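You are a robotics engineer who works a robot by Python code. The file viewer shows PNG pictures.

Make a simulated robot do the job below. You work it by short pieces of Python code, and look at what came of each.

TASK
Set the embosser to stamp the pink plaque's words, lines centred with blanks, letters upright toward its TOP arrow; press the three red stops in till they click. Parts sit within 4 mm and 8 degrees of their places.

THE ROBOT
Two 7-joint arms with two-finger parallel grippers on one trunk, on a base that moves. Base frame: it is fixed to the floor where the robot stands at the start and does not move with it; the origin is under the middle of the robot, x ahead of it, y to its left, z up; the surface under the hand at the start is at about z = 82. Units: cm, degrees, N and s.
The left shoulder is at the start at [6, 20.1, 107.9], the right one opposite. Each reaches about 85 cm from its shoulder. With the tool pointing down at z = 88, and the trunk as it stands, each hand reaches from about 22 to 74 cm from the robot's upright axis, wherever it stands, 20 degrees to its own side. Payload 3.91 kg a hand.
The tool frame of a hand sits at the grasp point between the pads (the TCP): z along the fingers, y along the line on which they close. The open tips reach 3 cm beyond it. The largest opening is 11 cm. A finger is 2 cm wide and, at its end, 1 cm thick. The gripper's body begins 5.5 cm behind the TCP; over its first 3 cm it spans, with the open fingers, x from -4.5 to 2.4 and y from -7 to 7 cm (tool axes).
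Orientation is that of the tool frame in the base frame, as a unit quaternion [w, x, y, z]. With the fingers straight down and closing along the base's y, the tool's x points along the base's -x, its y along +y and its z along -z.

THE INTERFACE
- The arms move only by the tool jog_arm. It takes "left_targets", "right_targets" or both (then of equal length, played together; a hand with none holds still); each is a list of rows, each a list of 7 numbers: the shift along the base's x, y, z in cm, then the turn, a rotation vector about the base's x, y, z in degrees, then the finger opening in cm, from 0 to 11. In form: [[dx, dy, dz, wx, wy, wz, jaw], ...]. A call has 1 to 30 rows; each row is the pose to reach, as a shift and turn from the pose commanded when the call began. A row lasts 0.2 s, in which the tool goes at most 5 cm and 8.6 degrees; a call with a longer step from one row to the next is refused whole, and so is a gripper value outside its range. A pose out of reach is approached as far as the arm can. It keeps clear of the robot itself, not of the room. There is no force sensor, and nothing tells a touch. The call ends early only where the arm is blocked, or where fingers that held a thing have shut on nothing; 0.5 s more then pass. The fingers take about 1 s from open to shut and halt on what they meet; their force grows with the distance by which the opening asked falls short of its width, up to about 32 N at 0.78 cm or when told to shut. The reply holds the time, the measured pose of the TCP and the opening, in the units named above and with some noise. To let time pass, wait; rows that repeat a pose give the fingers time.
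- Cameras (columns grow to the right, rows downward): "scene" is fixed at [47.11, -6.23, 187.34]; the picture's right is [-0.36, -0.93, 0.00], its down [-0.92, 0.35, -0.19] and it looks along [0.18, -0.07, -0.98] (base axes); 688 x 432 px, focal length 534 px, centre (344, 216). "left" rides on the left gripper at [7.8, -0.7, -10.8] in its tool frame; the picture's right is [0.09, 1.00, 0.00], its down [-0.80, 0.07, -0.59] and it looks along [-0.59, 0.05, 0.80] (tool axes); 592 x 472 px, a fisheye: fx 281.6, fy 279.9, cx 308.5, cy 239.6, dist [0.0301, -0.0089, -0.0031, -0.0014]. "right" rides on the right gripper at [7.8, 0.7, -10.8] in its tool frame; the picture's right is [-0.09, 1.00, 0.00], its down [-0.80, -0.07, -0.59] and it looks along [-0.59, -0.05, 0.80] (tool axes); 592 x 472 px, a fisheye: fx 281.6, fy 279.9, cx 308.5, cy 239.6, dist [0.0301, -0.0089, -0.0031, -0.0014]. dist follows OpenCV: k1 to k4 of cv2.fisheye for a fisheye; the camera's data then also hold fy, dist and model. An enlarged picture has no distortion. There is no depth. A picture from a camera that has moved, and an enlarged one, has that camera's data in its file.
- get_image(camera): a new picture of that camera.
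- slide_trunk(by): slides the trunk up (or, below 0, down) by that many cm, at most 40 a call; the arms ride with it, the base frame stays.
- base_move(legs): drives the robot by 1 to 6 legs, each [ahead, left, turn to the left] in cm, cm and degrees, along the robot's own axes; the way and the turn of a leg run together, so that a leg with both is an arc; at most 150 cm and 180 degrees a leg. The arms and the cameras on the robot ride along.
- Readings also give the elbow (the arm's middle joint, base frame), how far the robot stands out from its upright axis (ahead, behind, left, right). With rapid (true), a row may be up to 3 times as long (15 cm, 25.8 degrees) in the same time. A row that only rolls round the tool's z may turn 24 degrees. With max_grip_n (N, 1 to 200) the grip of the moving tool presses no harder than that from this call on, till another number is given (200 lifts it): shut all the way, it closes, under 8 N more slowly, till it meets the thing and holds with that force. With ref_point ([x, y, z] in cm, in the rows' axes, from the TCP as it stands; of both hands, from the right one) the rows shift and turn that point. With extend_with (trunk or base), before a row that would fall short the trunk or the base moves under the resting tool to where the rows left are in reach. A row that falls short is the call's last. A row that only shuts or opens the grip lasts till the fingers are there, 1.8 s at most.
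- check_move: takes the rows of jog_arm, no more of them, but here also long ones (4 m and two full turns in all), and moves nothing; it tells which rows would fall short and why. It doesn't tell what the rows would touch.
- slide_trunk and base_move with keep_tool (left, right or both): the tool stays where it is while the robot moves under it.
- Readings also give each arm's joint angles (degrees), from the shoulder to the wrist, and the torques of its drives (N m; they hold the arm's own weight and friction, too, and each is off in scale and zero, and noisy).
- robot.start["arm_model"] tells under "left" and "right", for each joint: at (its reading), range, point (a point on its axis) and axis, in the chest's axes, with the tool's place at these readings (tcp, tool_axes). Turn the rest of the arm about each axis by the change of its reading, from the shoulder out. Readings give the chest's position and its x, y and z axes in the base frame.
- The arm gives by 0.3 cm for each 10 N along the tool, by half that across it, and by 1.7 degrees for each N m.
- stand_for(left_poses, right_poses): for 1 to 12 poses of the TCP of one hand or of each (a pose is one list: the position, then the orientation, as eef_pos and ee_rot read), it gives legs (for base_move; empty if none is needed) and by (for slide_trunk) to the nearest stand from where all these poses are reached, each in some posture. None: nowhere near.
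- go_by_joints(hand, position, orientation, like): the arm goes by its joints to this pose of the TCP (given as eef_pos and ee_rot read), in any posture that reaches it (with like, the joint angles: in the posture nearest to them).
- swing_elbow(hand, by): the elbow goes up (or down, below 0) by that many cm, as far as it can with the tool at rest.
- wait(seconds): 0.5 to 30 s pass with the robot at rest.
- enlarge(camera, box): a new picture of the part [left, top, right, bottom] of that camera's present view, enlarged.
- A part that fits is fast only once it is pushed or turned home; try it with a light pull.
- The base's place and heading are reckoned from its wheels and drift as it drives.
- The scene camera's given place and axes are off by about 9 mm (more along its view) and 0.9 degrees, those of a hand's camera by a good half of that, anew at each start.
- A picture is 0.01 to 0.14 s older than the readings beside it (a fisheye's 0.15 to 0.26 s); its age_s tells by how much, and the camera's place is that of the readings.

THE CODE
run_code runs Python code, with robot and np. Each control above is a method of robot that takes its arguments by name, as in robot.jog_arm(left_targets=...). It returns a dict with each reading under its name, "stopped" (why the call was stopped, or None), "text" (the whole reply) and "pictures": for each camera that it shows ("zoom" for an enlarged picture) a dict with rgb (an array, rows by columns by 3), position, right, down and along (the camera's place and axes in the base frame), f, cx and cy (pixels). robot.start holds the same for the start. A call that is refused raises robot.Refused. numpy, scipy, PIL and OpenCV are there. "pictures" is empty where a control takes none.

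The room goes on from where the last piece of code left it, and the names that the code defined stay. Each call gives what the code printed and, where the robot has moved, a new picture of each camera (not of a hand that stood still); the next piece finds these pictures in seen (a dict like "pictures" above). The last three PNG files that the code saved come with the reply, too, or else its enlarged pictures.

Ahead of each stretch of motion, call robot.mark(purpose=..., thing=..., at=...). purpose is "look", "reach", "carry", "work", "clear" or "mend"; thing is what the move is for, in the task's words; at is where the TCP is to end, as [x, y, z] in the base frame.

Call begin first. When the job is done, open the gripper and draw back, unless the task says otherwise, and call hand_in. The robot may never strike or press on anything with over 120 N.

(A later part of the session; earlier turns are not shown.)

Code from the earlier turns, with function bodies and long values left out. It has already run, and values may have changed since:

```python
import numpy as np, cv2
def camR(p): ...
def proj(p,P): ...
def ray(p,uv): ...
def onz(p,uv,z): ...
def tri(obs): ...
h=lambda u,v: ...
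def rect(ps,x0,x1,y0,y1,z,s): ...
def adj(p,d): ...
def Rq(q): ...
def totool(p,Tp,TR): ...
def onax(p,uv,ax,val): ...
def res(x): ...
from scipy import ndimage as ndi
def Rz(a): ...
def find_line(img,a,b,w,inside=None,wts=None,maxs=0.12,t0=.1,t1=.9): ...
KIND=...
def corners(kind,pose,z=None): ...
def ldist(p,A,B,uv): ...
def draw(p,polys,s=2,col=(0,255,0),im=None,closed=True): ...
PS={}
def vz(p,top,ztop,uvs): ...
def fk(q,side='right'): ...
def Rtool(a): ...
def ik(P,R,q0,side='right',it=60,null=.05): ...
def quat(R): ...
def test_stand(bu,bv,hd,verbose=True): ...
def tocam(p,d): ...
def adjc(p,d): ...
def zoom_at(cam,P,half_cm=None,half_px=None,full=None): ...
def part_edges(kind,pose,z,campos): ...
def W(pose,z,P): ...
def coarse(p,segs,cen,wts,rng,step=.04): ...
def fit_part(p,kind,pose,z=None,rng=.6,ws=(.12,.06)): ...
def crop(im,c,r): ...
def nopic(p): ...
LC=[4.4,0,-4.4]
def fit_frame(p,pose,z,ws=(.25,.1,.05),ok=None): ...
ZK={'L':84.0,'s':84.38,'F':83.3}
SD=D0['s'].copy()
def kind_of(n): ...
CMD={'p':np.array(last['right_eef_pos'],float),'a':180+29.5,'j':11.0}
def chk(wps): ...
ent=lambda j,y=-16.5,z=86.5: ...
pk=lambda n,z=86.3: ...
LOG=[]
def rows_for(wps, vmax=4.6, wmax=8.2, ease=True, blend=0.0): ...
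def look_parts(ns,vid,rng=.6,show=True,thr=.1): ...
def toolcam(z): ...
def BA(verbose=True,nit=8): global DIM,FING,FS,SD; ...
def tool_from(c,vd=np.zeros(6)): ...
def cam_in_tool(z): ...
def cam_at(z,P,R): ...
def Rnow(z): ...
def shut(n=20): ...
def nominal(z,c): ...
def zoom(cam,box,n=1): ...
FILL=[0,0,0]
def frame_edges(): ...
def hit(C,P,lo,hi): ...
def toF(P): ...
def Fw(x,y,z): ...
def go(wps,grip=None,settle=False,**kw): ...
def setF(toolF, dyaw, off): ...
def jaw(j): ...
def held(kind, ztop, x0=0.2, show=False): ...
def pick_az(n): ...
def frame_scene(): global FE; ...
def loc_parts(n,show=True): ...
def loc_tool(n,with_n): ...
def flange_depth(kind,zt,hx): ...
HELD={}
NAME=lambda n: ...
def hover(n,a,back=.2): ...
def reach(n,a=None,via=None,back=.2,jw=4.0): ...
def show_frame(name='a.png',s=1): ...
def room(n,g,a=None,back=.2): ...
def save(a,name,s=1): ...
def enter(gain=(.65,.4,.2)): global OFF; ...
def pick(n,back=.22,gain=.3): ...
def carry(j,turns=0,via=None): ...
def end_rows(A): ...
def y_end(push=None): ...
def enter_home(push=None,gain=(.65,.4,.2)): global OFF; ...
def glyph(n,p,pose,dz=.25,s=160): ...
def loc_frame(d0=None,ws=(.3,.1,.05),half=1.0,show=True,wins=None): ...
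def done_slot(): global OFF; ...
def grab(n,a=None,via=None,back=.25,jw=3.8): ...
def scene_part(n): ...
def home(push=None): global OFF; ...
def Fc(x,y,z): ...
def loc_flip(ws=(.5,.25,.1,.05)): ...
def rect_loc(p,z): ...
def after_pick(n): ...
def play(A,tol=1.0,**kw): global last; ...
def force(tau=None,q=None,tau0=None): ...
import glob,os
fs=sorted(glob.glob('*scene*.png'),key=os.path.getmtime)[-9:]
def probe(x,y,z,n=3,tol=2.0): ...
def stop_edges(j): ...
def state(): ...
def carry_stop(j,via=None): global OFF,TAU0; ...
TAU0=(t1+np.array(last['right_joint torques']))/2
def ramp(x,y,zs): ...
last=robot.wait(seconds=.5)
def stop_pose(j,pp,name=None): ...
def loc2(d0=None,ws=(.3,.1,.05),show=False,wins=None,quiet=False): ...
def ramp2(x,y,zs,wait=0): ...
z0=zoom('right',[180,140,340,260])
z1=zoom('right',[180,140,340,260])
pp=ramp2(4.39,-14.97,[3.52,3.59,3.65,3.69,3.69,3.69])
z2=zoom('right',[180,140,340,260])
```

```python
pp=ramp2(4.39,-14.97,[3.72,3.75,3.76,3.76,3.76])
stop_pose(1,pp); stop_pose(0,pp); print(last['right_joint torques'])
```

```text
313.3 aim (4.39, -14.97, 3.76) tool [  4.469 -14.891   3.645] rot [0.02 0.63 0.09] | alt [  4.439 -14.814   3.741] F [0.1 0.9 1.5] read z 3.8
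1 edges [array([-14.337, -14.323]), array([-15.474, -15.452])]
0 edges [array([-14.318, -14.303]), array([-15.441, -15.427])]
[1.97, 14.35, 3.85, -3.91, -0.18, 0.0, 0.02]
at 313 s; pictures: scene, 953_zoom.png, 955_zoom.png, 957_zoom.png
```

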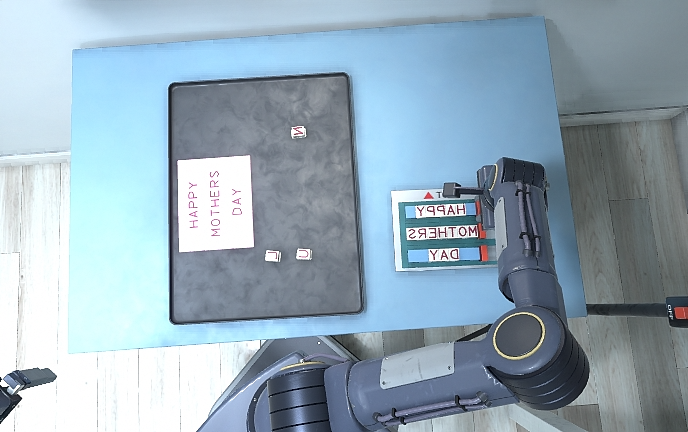

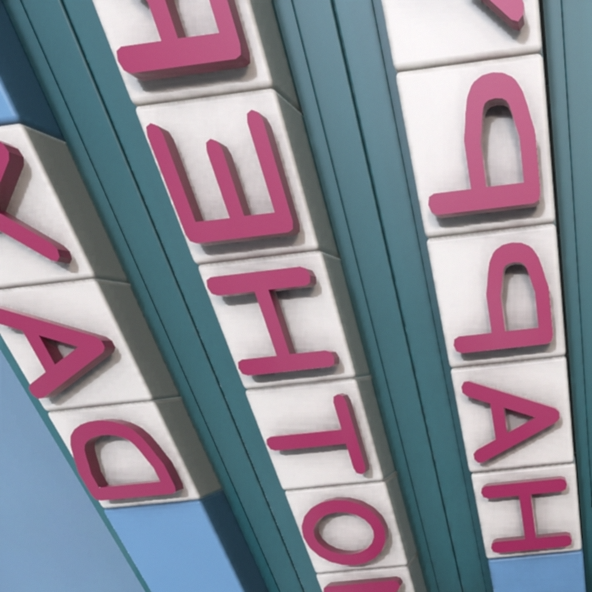

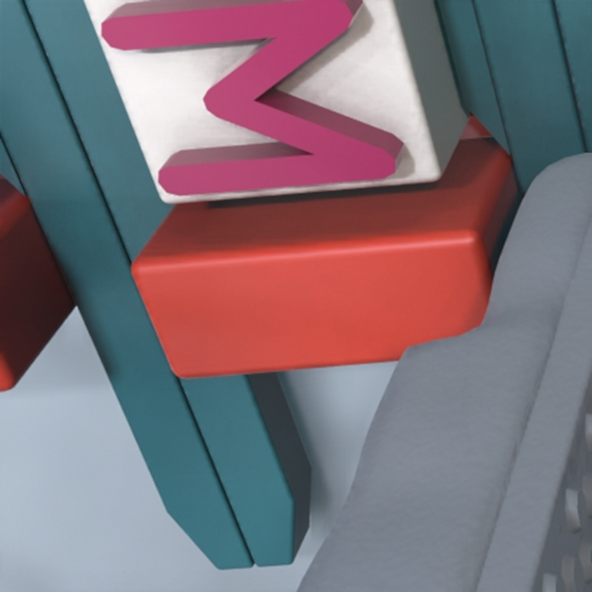

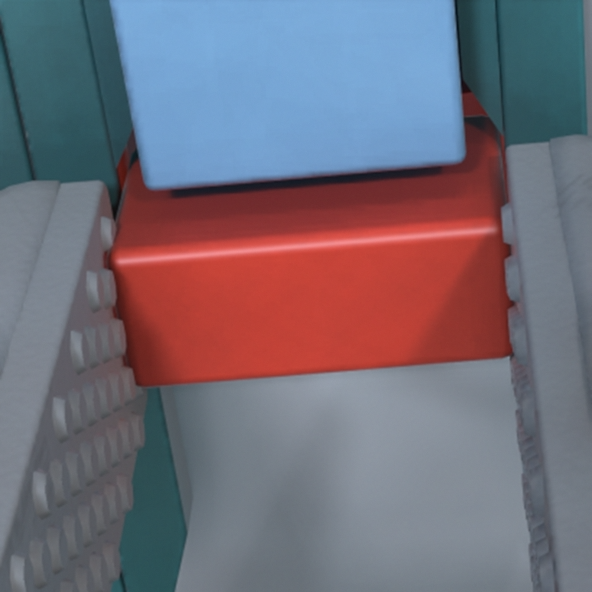

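```python
pp=ramp2(4.39,-14.97,[3.775,3.79,3.79])
stop_pose(1,pp); stop_pose(0,pp); print(last['right_joint torques']); save(pp[0]['rgb'],'a.png')
```

```text
314.0 aim (4.39, -14.97, 3.79) tool [  4.469 -14.89    3.645] rot [0.03 0.63 0.09] | alt [  4.44  -14.809   3.744] F [0.  0.9 1. ] read z 3.8
1 edges [array([-14.34 , -14.327]), array([-15.477, -15.457])]
0 edges [array([-14.317, -14.302]), array([-15.439, -15.426])]
[1.91, 14.48, 3.99, -4.03, -0.18, -0.02, -0.01]
at 314 s; pictures: scene, a.png
```

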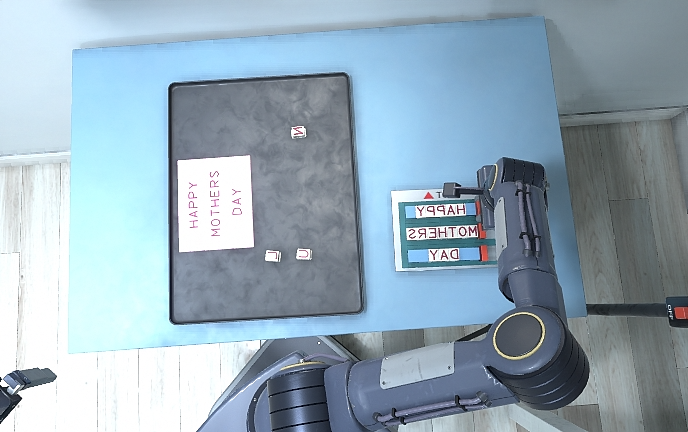

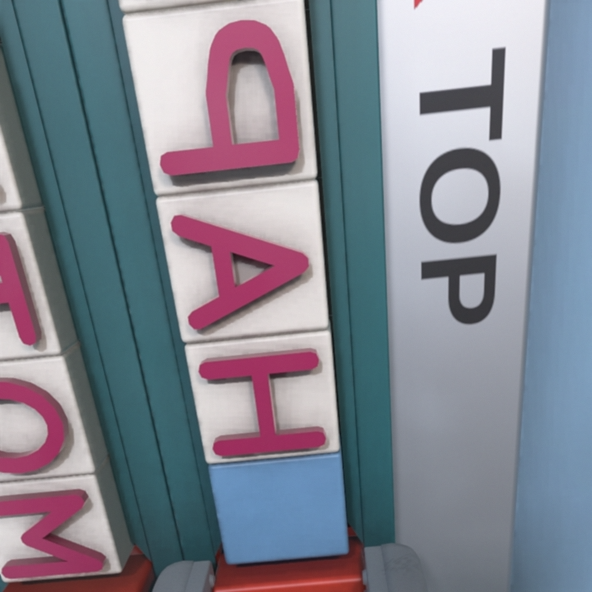

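```python
print(last['right_finger_gap'])
robot.mark(purpose='clear',thing='red stop',at=[float(v) for v in Fc(4.39,-14.97,8)])
p=Fc(4.39,-14.97,3.67)
play([np.r_[p,CMD['a'],2.2],np.r_[p,CMD['a'],2.55],np.r_[p,CMD['a'],2.9]],tol=2)
P,rv,pp=loc2(ws=(.3,.1,.05)); stop_pose(0,pp,'a.png'); stop_pose(1,pp); print(force())
```

```text
2.88
t 315.8 cmd [ 55.76 -36.28  86.81] 71.3 err [-0.32  0.03  0.16] [ 0.1 -0.2 -0.1] gap 2.97 q [ -47  -42 -119   89  -48   54   76]
frame2: n 50 of 34 med 0.008 tool in F [  4.461 -14.838   3.58 ] rot [0.07 0.51 0.1 ] tool-cmd F [-0.049  0.022 -0.04 ]
0 edges [array([-14.318, -14.308]), array([-15.442, -15.433])]
1 edges [array([-14.32 , -14.296]), array([-15.454, -15.426])]
[-2.1  1.   2.4]
at 316 s; pictures: scene, a.png
```

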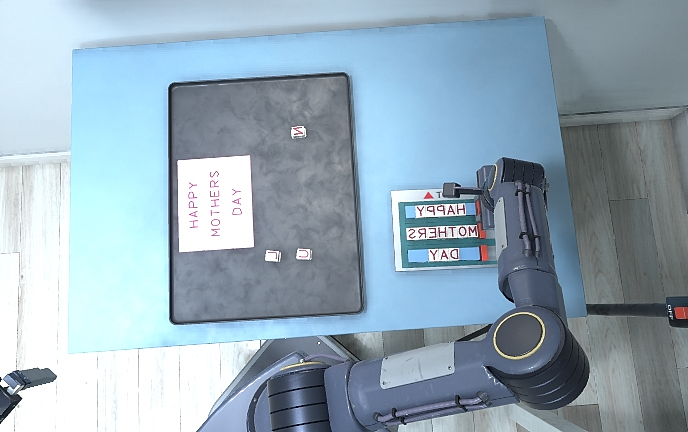

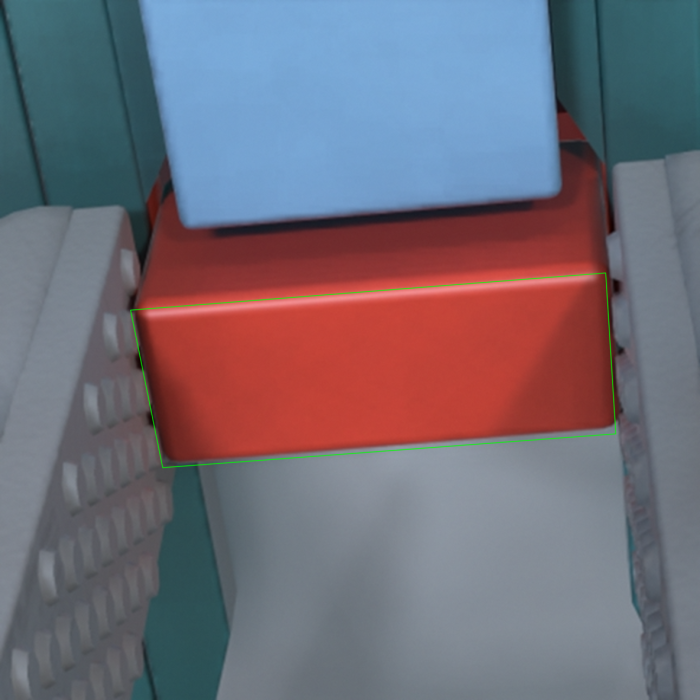

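```python
FILL[0]=15.4
play([np.r_[CMD['p'],CMD['a'],3.4]],tol=2)
P,rv,pp=loc2(ws=(.3,.1,.05)); stop_pose(0,pp,'a.png'); stop_pose(1,pp,'b.png'); print(force())
z2=zoom('right',[180,140,360,270]); save(z2['rgb'],'c.png')
```

```text
t 316.6 cmd [ 55.76 -36.28  86.81] 71.3 err [-0.22 -0.04  0.19] [ 0.2 -0.  -0.1] gap 3.4 q [ -47  -42 -119   89  -48   54   76]
frame2: n 51 of 34 med 0.008 tool in F [  4.593 -14.89    3.584] rot [0.13 0.68 0.11] tool-cmd F [ 0.083 -0.03  -0.036]
0 edges [array([-14.336, -14.326]), array([-15.459, -15.45 ])]
1 edges [array([-14.316, -14.29 ]), array([-15.451, -15.415])]
[-0.2  0.   1.5]
at 317 s; pictures: scene, right, a.png, b.png, c.png
```

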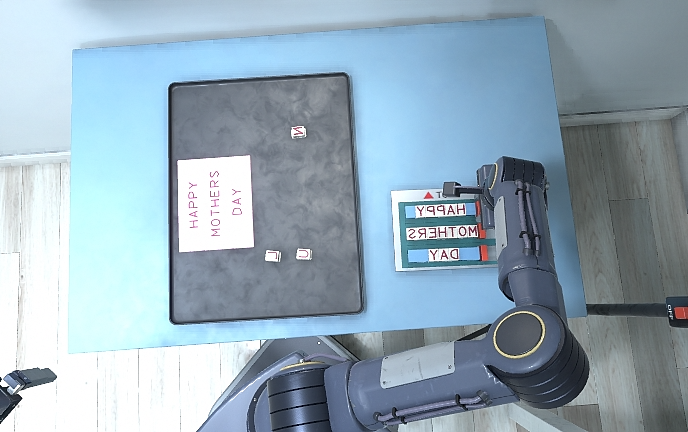

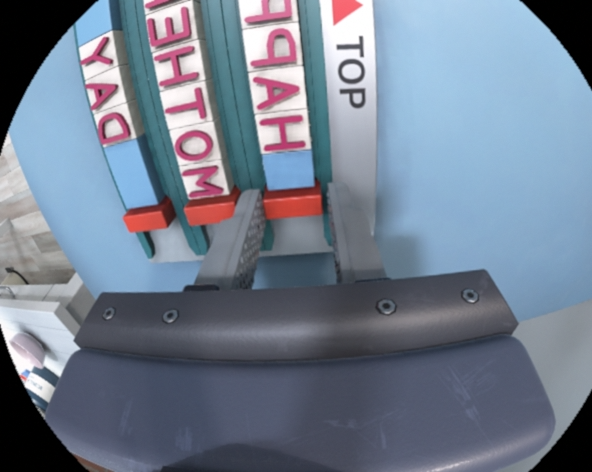

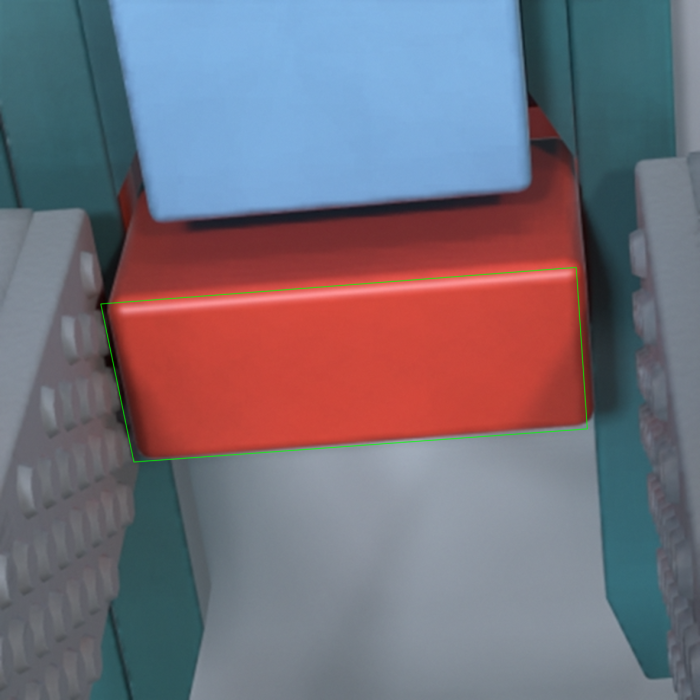

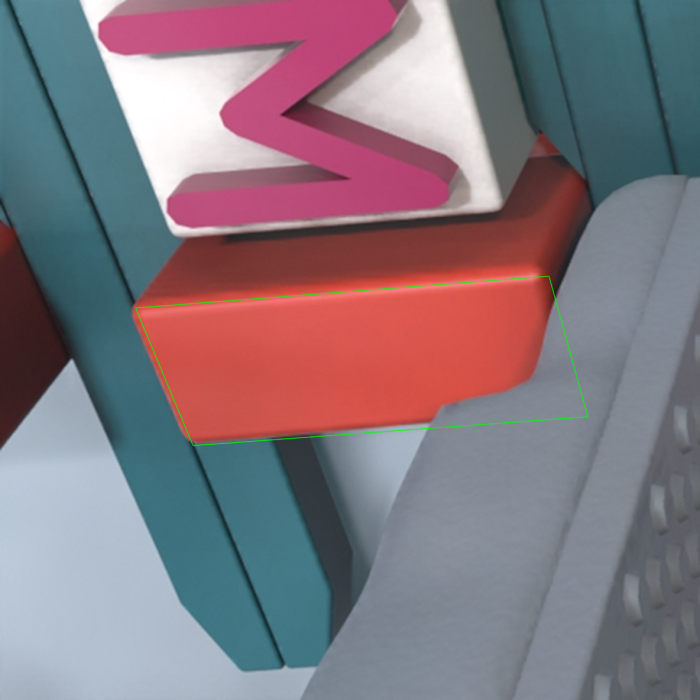

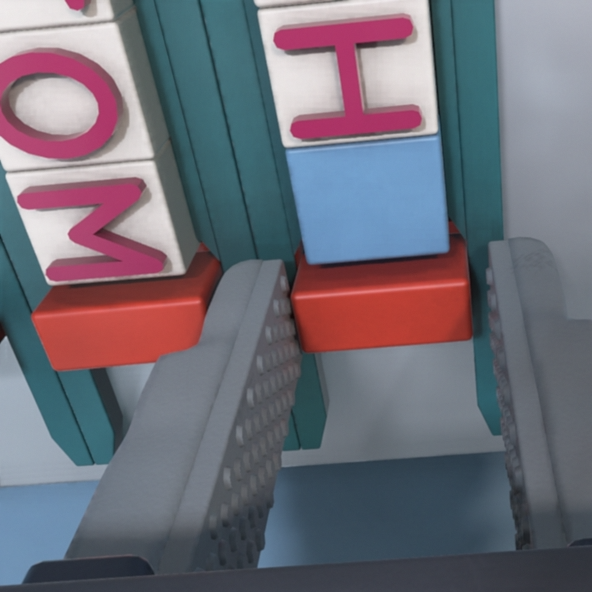

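```python
p0=CMD['p'].copy(); RF=Rz(PS['F'][2])
rows=[np.r_[p0+RF@np.array([dx,0,dz]),CMD['a'],3.4] for dx,dz in [(-.04,.15),(-.07,.45),(-.1,.85),(-.12,1.4),(-.12,2.1),(-.12,2.6),(-.12,2.8),(-.12,2.8)]]
play(rows)
P,rv,pp=loc2(d0=RF@np.array([.05,-.03,-.03]),ws=(.3,.1,.05))
for j,n in zip(range(3),'abc'): stop_pose(j,pp,n+'.png')
```

```text
t 318.4 cmd [ 55.65 -36.24  89.61] 71.3 err [-0.13 -0.02  0.08] [ 0.2 -0.  -0.1] gap 3.4 q [ -44  -39 -116   89  -45   56   75]
frame2: n 58 of 35 med 0.007 tool in F [  4.489 -14.791   6.368] rot [0.25 0.68 0.03] tool-cmd F [ 0.099  0.069 -0.052]
0 edges [array([-14.335, -14.328]), array([-15.458, -15.45 ])]
1 edges [array([-14.305, -14.283]), array([-15.436, -15.412])]
2 edges [array([-14.342, -14.323]), array([-15.484, -15.455])]
at 318 s; pictures: scene, right, a.png, b.png, c.png
```

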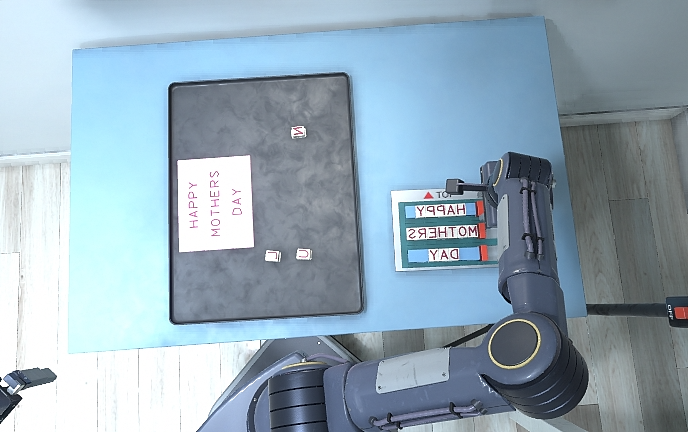

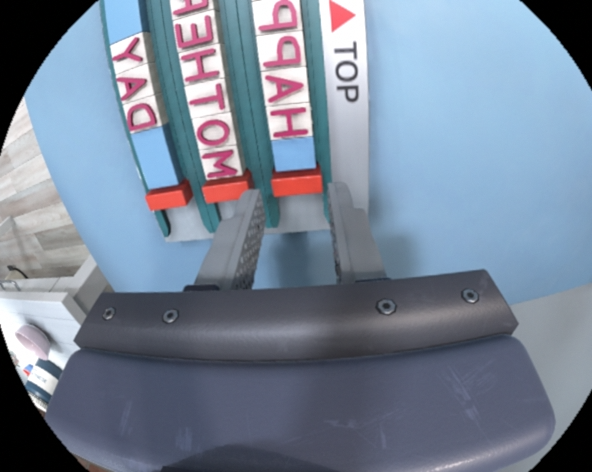

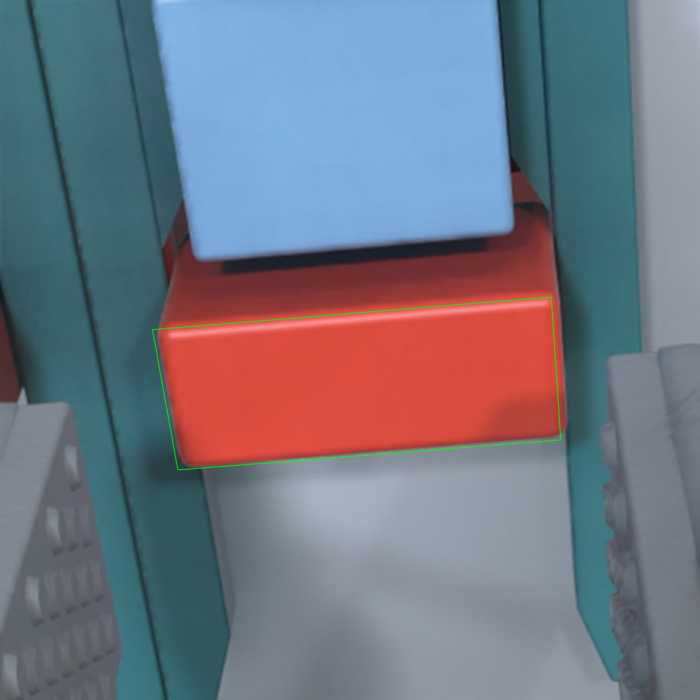

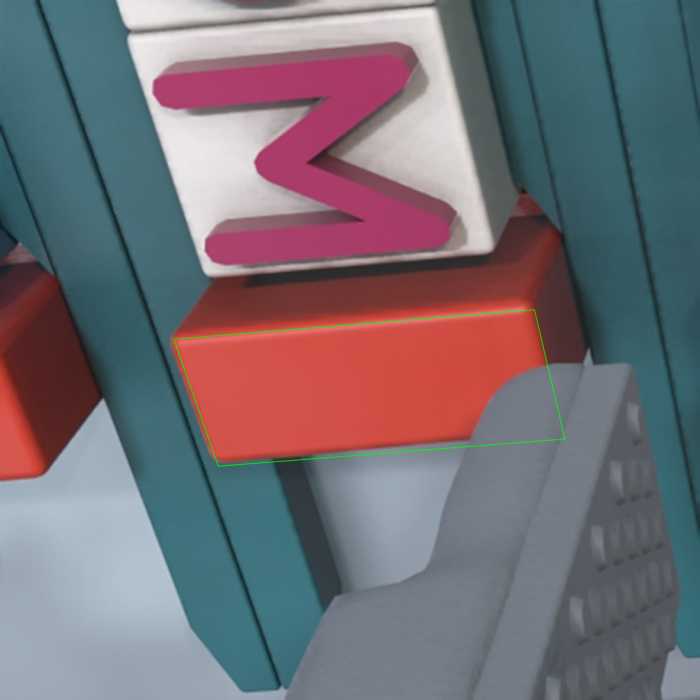

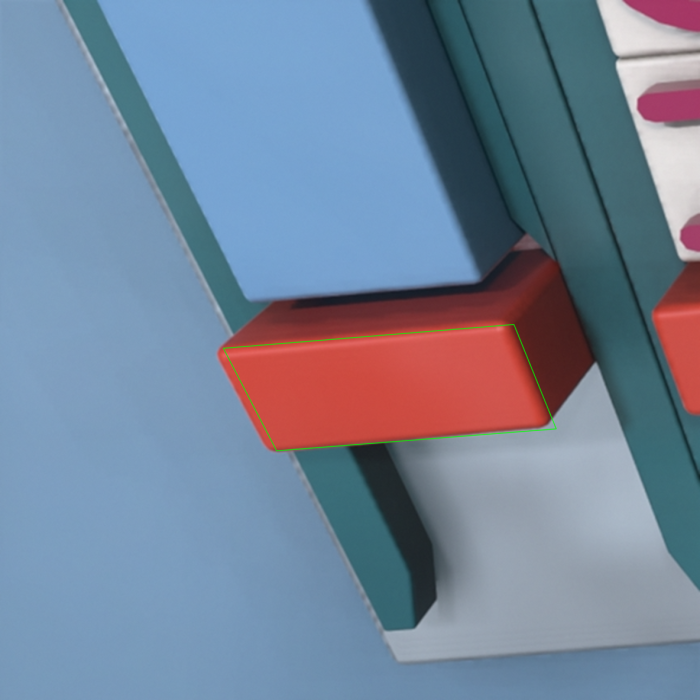

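```python
def edges_all(pp,ys=(-14.31,-15.47),half=.7,rep=2,zt=1.2,xc=-.2):
    full=nominal(robot.get_image(camera='right')['pictures']['right'],CMD); res=[]
    for j in range(3):
        C0=np.array([[1.49,.585,0],[-1.49,.585,0],[-1.49,-.585,0],[1.49,-.585,0]]); x=np.array([LC[j],-14.89,1.2]); o=[]
        for k in range(rep):
            z=zoom_at('right',W(PS['F'],ZK['F'],C0+x),full=full); p=dict(pp[0]); p.update({k:z[k] for k in ('rgb','f','cx','cy')}); out=[]
            for y in ys:
                a_,b_=proj(p,[Fw(LC[j]+xc-half,y,zt),Fw(LC[j]+xc+half,y,zt)]); r=find_line(p['rgb'],a_,b_,12,maxs=.03); out.append(toF(onz(p,r[0],ZK['F']+zt))[:,1].mean())
            o.append(out)
        res.append((np.mean(o,0),p)); print(j,np.round(o,3).tolist())
    C=toF(pp[0]['position'])[0]; print('cam',C,'slope',(C[1]+14.9)/(C[2]-1.2)); return res
V1=edges_all(pp); pp1=pp
zs=zoom('scene',[440,192,520,272]); save(zs['rgb'],'a.png')
zr=zoom('right',[225,140,285,200]); save(zr['rgb'],'b.png')
zr=zoom('right',[160,150,220,210]); save(zr['rgb'],'c.png')
```

```text
0 [[-14.332, -15.455], [-14.332, -15.455]]
1 [[-14.297, -15.426], [-14.298, -15.426]]
2 [[-14.334, -15.472], [-14.334, -15.472]]
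cam [ 5.796 -7.724 16.557] slope 0.4673093285804696
at 318 s; pictures: a.png, b.png, c.png
```

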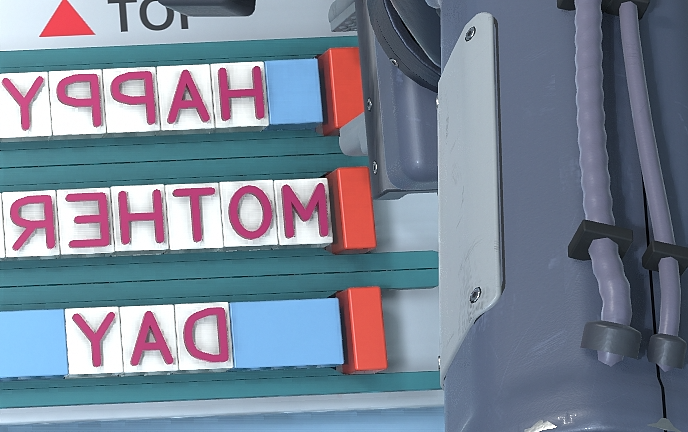

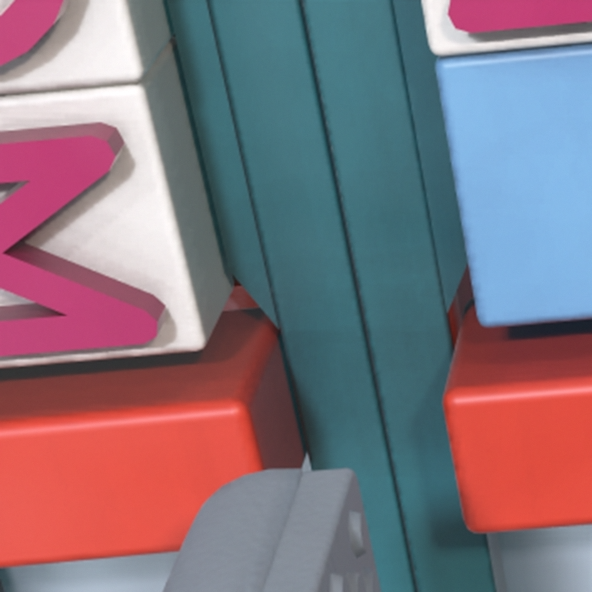

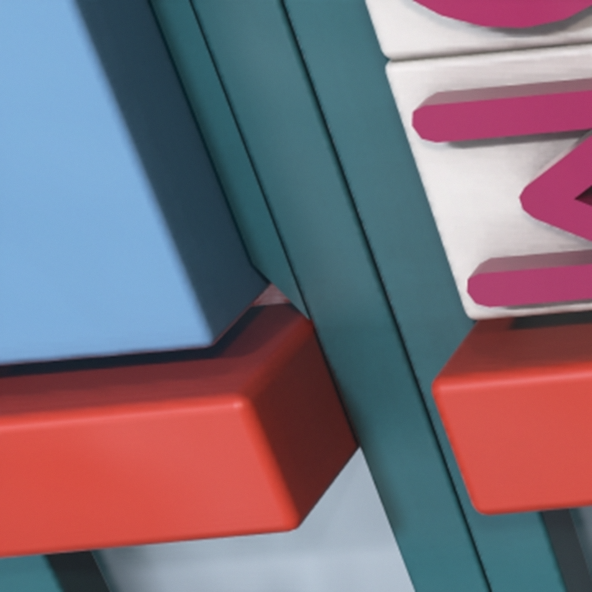

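```python
tgt=Fc(0,-22,18)
print(tgt, last['right_elbow'] if 'right_elbow' in last else [k for k in last.keys()])
print(chk([(tgt,CMD['a'])]))
```

```text
[ 49.345 -41.523 101.144] [33.58, -21.6, 127.45]
every row is in reach
at 318 s; pictures: scene
```

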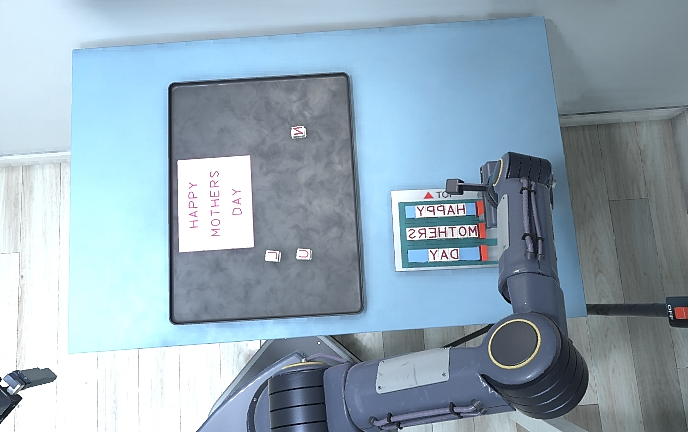

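```python
robot.mark(purpose='clear',thing='embosser',at=[float(v) for v in tgt])
go([(tgt,CMD['a'],9.0)],vmax=3.5,settle=True)
im=robot.get_image(camera='right')['pictures']['right']
full=nominal(im,CMD)
z=zoom_at('right',W(PS['F'],ZK['F'],np.array([[-7,-12,0],[7,-12,0],[-7,-19,0],[7,-19,0]])),full=full); save(z['rgb'],'a.png')
```

```text
t 320.3 cmd [ 49.35 -41.52 101.14] 71.3 err [-0.05 -0.28  0.14] [ 0.2 -0.  -0.1] gap 9.02 q [ -30  -34 -106   76  -35   73   57]
at 320 s; pictures: scene, right, a.png
```

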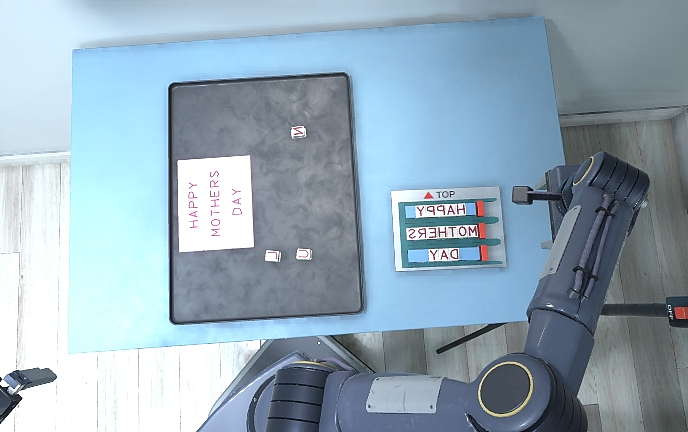

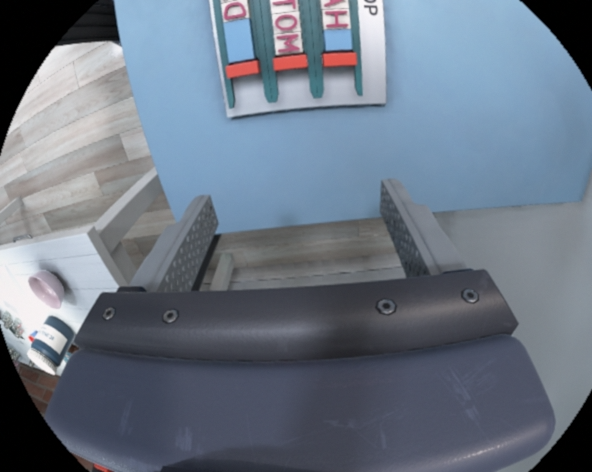

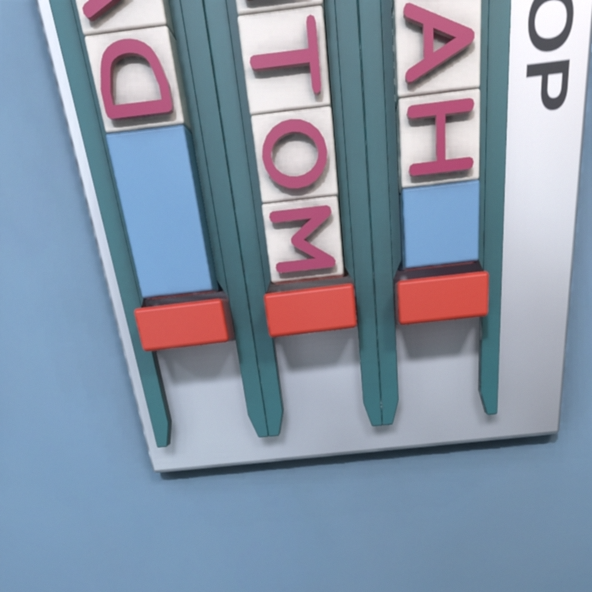

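```python
P,rv,pp=loc2(d0=RF@np.array([.15,-.1,0]),ws=(.4,.2,.1,.05),wins=[[205,0,325,120],[275,0,395,120],[235,10,345,120]])
V2=edges_all(pp,rep=1)
for j,n in zip(range(3),'abc'): save(V2[j][1]['rgb'],n+'.png')
C1=toF(pp1[0]['position'])[0]; C2=toF(pp[0]['position'])[0]
for j in range(3):
    o=[]
    for k,y in enumerate((-14.31,-15.47)):
        s1=(C1[1]-y)/(C1[2]-1.2); s2=(C2[1]-y)/(C2[2]-1.2)
        h=(V2[j][0][k]-V1[j][0][k])/(s1-s2); o.append((round(h,3),round(V2[j][0][k]+h*s2,3)))
    print(j,'(height over 1.2, y)',o)
```

```text
frame2: n 77 of 50 med 0.008 tool in F [  0.22  -21.901  18.091] rot [0.22 0.06 0.11] tool-cmd F [ 0.1   -0.011  0.141]
0 [[-14.248, -15.451]]
1 [[-14.259, -15.399]]
2 [[-14.214, -15.414]]
cam [  1.406 -14.827  28.29 ] slope 0.002678513944390928
0 (height over 1.2, y) [(np.float64(0.187), np.float64(-14.252)), (np.float64(0.009), np.float64(-15.45))]
1 (height over 1.2, y) [(np.float64(0.086), np.float64(-14.26)), (np.float64(0.056), np.float64(-15.398))]
2 (height over 1.2, y) [(np.float64(0.268), np.float64(-14.219)), (np.float64(0.119), np.float64(-15.412))]
at 320 s; pictures: a.png, b.png, c.png
```

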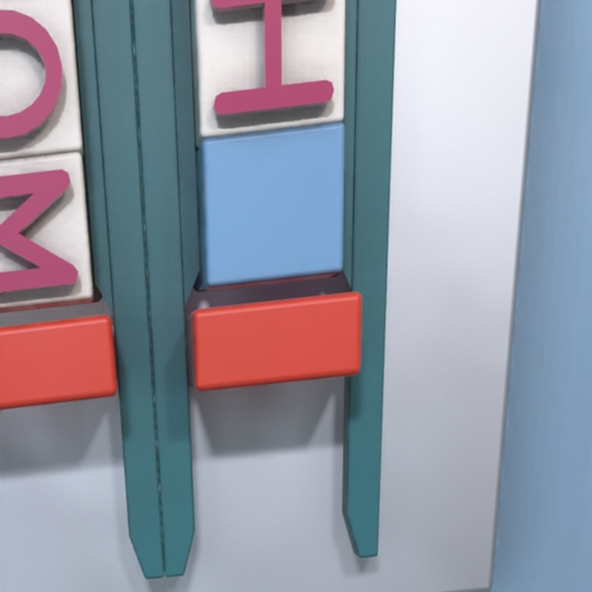

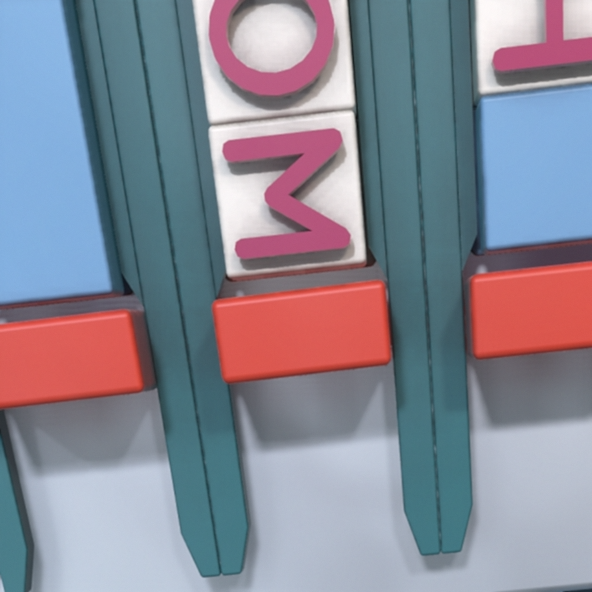

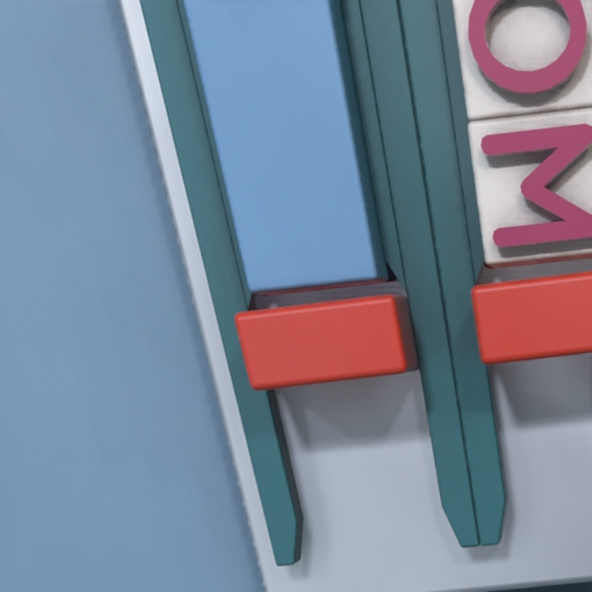

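```python
def prof(p,j,y0,y1,z,xs=(-.8,.5)):
    ys=np.arange(y0,y1,.004); X=np.linspace(LC[j]+xs[0],LC[j]+xs[1],40)
    G=np.array([[x,y,z] for y in ys for x in X]); uv=proj(p,W(PS['F'],ZK['F'],G))
    v=np.stack([ndi.map_coordinates(p['rgb'][...,c].astype(float),[uv[:,1],uv[:,0]],order=1) for c in range(3)],-1).reshape(len(ys),40,3).mean(1)
    return ys,v
def edge(ys,s):
    g=np.abs(ndi.gaussian_filter1d(s,3,order=1)); i=g.argmax(); w=g*(np.abs(ys-ys[i])<.05); w=np.clip(w-.3*g[i],0,None); return (w*ys).sum()/w.sum()
for j in range(3):
    r={}
    for nm,y,z in (('stop',-15.45,1.2),('block',-13.97,.8)):
        e=[]
        for V in (V1,V2):
            ys,v=prof(V[j][1],j,y-.17,y+.17,z)
            s=(v[:,1]+v[:,2]-2*v[:,0]) if nm=='stop' else v[:,1]+v[:,2]
            e.append(edge(ys,s))
        s1=(C1[1]-y)/(C1[2]-z); s2=(C2[1]-y)/(C2[2]-z); r[nm]=(np.round(e,3),round(z+(e[1]-e[0])/(s1-s2),3))
    ys,v=prof(V2[j][1],j,-14.4,-14.12,1.2); fe=edge(ys,v[:,1]+v[:,2]-2*v[:,0])
    print(j,r,'stop over block',round(r['stop'][1]-r['block'][1],3),'front edge',round(fe,3))
print(PS['F']); Fold=PS['F'].copy()
zs=zoom('scene',[370,178,530,278]); save(zs['rgb'],'a.png')
zs=zoom('scene',[150,100,400,290]); save(zs['rgb'],'b.png')
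```

```text
0 {'stop': (array([-15.449, -15.438]), np.float64(1.221)), 'block': (array([-13.955, -13.912]), np.float64(0.9))} stop over block 0.321 front edge -14.253
1 {'stop': (array([-15.421, -15.383]), np.float64(1.279)), 'block': (array([-13.958, -13.898]), np.float64(0.942))} stop over block 0.337 front edge -14.197
2 {'stop': (array([-15.464, -15.404]), np.float64(1.324)), 'block': (array([-14.005, -13.924]), np.float64(0.989))} stop over block 0.335 front edge -14.216
[ 56.271 -20.757 -18.757]
at 320 s; pictures: a.png, b.png
```

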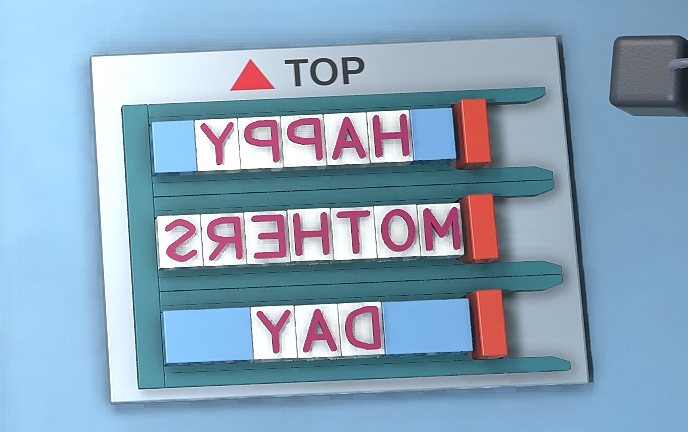

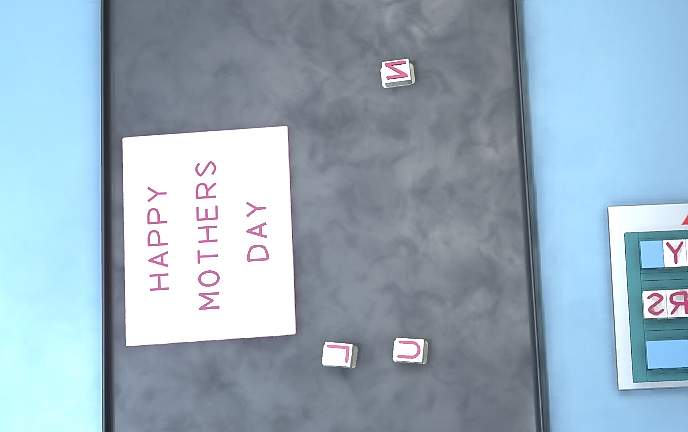

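```python
def profx(p,x0,x1,z,ys=(-15.2,-14.6)):
    xs=np.arange(x0,x1,.004); Y=np.linspace(*ys,30)
    G=np.array([[x,y,z] for x in xs for y in Y]); uv=proj(p,W(PS['F'],ZK['F'],G))
    v=np.stack([ndi.map_coordinates(p['rgb'][...,c].astype(float),[uv[:,1],uv[:,0]],order=1) for c in range(3)],-1).reshape(len(xs),30,3).mean(1)
    return xs,v
red=lambda v:v[:,1]+v[:,2]-2*v[:,0]
for j in range(3):
    p=V2[j][1]; e=[]
    for s in (-1,1):
        xs,v=profx(p,LC[j]+s*1.5-.15,LC[j]+s*1.5+.15,1.2); e.append(edge(xs,red(v))-LC[j])
    yy=[]
    for V in (V1,V2):
        t=[]
        for xr in ((-1.2,-.6),(.1,.7)):
            ys,v=prof(V[j][1],j,-15.62,-15.28,1.2,xs=xr); t.append(edge(ys,red(v)))
        yy.append(round(np.degrees((t[1]-t[0])/1.3),2))
    print(j,'x edges',np.round(e,3),'centre',round(np.mean(e),3),'yaw',yy)
print(KIND,ZK)
frame_scene(); print(PS['F'])
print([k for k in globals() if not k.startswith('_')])
print(last['text'])
```

```text
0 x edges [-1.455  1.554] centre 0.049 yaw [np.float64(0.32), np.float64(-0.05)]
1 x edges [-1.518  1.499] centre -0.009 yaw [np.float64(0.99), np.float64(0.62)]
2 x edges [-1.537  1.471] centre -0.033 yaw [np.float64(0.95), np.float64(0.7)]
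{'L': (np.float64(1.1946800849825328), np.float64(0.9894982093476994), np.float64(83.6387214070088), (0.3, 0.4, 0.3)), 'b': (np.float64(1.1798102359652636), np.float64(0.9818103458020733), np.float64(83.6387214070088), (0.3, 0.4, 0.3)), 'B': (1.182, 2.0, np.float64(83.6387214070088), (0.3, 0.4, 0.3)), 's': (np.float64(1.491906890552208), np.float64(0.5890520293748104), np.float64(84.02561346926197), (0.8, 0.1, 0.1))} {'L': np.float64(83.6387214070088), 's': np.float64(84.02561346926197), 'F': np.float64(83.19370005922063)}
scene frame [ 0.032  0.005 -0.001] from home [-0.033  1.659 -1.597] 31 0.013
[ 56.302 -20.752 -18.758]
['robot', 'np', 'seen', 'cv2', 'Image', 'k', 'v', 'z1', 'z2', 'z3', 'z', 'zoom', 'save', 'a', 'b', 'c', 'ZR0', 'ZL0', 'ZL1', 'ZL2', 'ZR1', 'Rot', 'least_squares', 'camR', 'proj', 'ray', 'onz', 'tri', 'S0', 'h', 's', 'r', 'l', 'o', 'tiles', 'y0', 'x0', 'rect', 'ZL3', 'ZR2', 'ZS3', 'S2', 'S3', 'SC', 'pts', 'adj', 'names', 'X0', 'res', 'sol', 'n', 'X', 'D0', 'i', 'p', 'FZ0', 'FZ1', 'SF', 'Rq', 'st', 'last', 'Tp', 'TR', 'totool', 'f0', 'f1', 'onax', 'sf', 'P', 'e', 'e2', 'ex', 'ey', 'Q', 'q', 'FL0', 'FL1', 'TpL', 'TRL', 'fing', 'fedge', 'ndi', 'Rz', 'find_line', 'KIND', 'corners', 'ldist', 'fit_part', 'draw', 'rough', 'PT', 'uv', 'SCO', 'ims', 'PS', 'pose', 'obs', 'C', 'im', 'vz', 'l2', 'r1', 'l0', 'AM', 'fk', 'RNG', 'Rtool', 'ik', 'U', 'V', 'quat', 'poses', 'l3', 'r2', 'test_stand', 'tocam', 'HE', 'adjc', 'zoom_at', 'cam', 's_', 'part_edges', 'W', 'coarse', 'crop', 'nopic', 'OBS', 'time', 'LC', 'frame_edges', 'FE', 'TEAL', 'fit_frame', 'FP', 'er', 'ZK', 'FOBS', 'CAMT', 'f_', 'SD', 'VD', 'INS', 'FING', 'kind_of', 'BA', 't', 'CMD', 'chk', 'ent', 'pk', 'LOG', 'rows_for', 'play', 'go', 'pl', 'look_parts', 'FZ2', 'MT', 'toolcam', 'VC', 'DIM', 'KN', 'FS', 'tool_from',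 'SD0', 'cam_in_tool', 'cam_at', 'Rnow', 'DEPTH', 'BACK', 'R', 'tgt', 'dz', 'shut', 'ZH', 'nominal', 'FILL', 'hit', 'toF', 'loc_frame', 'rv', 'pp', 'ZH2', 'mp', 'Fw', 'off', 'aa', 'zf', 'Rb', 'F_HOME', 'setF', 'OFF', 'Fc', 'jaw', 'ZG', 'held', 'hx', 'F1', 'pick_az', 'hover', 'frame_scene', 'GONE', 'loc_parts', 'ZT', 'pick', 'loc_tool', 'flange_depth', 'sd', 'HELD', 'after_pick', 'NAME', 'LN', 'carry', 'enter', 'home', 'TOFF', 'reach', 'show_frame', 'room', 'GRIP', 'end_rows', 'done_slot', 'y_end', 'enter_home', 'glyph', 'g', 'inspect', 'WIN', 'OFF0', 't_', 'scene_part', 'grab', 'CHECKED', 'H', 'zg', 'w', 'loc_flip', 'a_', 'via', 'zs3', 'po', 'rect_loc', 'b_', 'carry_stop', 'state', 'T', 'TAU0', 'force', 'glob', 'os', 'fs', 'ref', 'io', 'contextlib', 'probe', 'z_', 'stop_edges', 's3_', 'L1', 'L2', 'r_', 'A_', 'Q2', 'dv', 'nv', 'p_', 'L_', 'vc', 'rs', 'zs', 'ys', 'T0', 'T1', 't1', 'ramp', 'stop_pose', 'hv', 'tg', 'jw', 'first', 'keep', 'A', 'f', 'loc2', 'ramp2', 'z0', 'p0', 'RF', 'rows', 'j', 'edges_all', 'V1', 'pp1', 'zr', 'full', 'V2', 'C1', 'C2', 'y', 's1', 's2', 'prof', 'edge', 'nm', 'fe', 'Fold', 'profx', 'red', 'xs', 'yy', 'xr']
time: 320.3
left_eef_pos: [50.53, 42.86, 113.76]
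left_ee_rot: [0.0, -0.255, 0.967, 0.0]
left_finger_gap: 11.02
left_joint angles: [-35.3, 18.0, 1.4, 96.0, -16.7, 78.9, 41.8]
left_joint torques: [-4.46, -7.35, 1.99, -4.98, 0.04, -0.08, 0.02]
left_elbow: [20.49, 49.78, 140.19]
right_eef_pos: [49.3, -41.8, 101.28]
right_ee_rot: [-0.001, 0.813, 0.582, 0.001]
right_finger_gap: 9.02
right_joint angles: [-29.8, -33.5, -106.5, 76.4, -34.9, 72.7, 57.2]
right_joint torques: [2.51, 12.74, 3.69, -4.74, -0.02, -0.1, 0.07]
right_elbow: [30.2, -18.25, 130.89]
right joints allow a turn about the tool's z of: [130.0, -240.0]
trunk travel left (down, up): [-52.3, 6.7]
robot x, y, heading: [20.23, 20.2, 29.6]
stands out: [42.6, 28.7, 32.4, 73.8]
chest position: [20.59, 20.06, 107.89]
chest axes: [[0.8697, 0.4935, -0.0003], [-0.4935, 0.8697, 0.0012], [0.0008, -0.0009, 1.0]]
at 320 s; pictures: 1029_zoom.png
```

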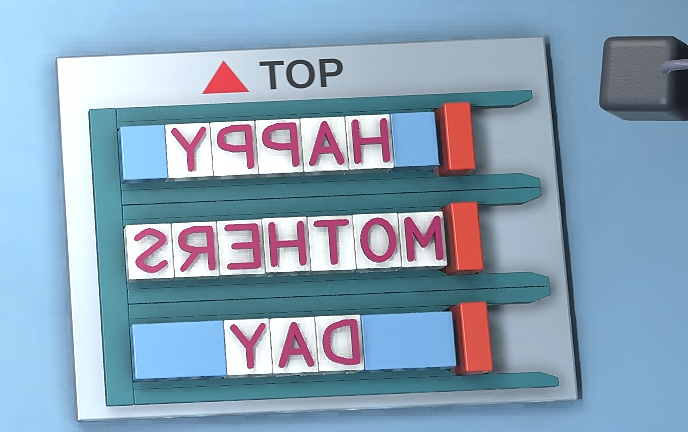

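```python
def line_pts(p,xs,y,z,fn,w=.17,dx=.15):
    out=[]
    for x in xs:
        ys=np.arange(y-w,y+w,.004); X=np.linspace(x-dx,x+dx,12)
        G=np.array([[a,b,z] for b in ys for a in X]); uv=proj(p,W(PS['F'],ZK['F'],G))
        v=np.stack([ndi.map_coordinates(p['rgb'][...,c].astype(float),[uv[:,1],uv[:,0]],order=1) for c in range(3)],-1).reshape(len(ys),12,3).mean(1)
        g=np.abs(ndi.gaussian_filter1d(fn(v),6,order=1,mode='nearest')); i=g.argmax(); ww=np.clip(g*(np.abs(ys-ys[i])<.08)-.4*g[i],0,None); out.append((ww*ys).sum()/ww.sum())
    return np.array(out)
def stops_fine(cam,pp=None,box=None):
    xs=np.linspace(-1.05,1.05,8); R=[]
    if cam=='scene': z=zoom('scene',box or [425,192,545,267]); p=adj(z,SD)
    else: z=zoom('right',box); p=dict(pp[0]); p.update({k:z[k] for k in ('rgb','f','cx','cy')})
    for j in range(3):
        o=[]
        for y in ((-15.45,) if cam=='scene' else (-14.25,-15.45)):
            e=line_pts(p,LC[j]+xs,y,1.2,red); c=np.polyfit(xs,e,1); o+=[round(c[1],3),round(np.degrees(c[0]),2),round(np.std(e-np.polyval(c,xs)),3)]
        print(cam,j,[float(v) for v in o]); R.append(o)
    return p,np.array(R)
P,rv,pp=loc2(d0=RF@np.array([.1,0,.1]),ws=(.2,.1,.05),wins=[[205,0,325,120],[275,0,395,120],[235,10,345,120]])
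p,R_=stops_fine('right',pp,[218,10,368,130]); save(p['rgb'],'a.png')
xs=np.linspace(-6,6,13)
print(line_pts(p,xs,-19.85,-.7,lambda v:v.sum(1),w=.4).round(3))
p,R_=stops_fine('scene'); save(p['rgb'],'b.png')
print(line_pts(p,xs,-19.85,-.7,lambda v:v.sum(1),w=.4).round(3))
p,R_=stops_fine('scene',box=[430,196,538,264])
print(os.getcwd(),len(glob.glob('*.png')), sorted(glob.glob('*.png'))[-5:], fs[:3] if fs else None)
```

```text
frame2: n 79 of 50 med 0.009 tool in F [  0.219 -21.888  18.095] rot [0.18 0.05 0.12] tool-cmd F [0.127 0.017 0.145]
right 0 [-14.241, 0.15, 0.001, -15.43, -0.0, 0.002]
right 1 [-14.191, 0.61, 0.001, -15.378, 0.57, 0.001]
right 2 [-14.209, 0.52, 0.001, -15.401, 0.7, 0.002]
[-19.548 -19.551 -19.546 -19.556 -19.549 -19.56  -19.558 -19.556 -19.557 -19.551 -19.557 -19.555 -19.554]
scene 0 [-15.442, -0.08, 0.002]
scene 1 [-15.391, 0.59, 0.001]
scene 2 [-15.414, 0.48, 0.001]
[-19.534 -19.533 -19.531 -19.532 -19.532 -19.531 -19.534 -19.531 -19.529 -19.526 -19.531 -19.528 -19.528]
scene 0 [-15.439, 0.1, 0.001]
scene 1 [-15.389, 0.53, 0.001]
scene 2 [-15.414, 0.61, 0.001]
/workdir/runs/start0 3 ['a.png', 'b.png', 'c.png'] None
at 320 s; pictures: a.png, b.png
```

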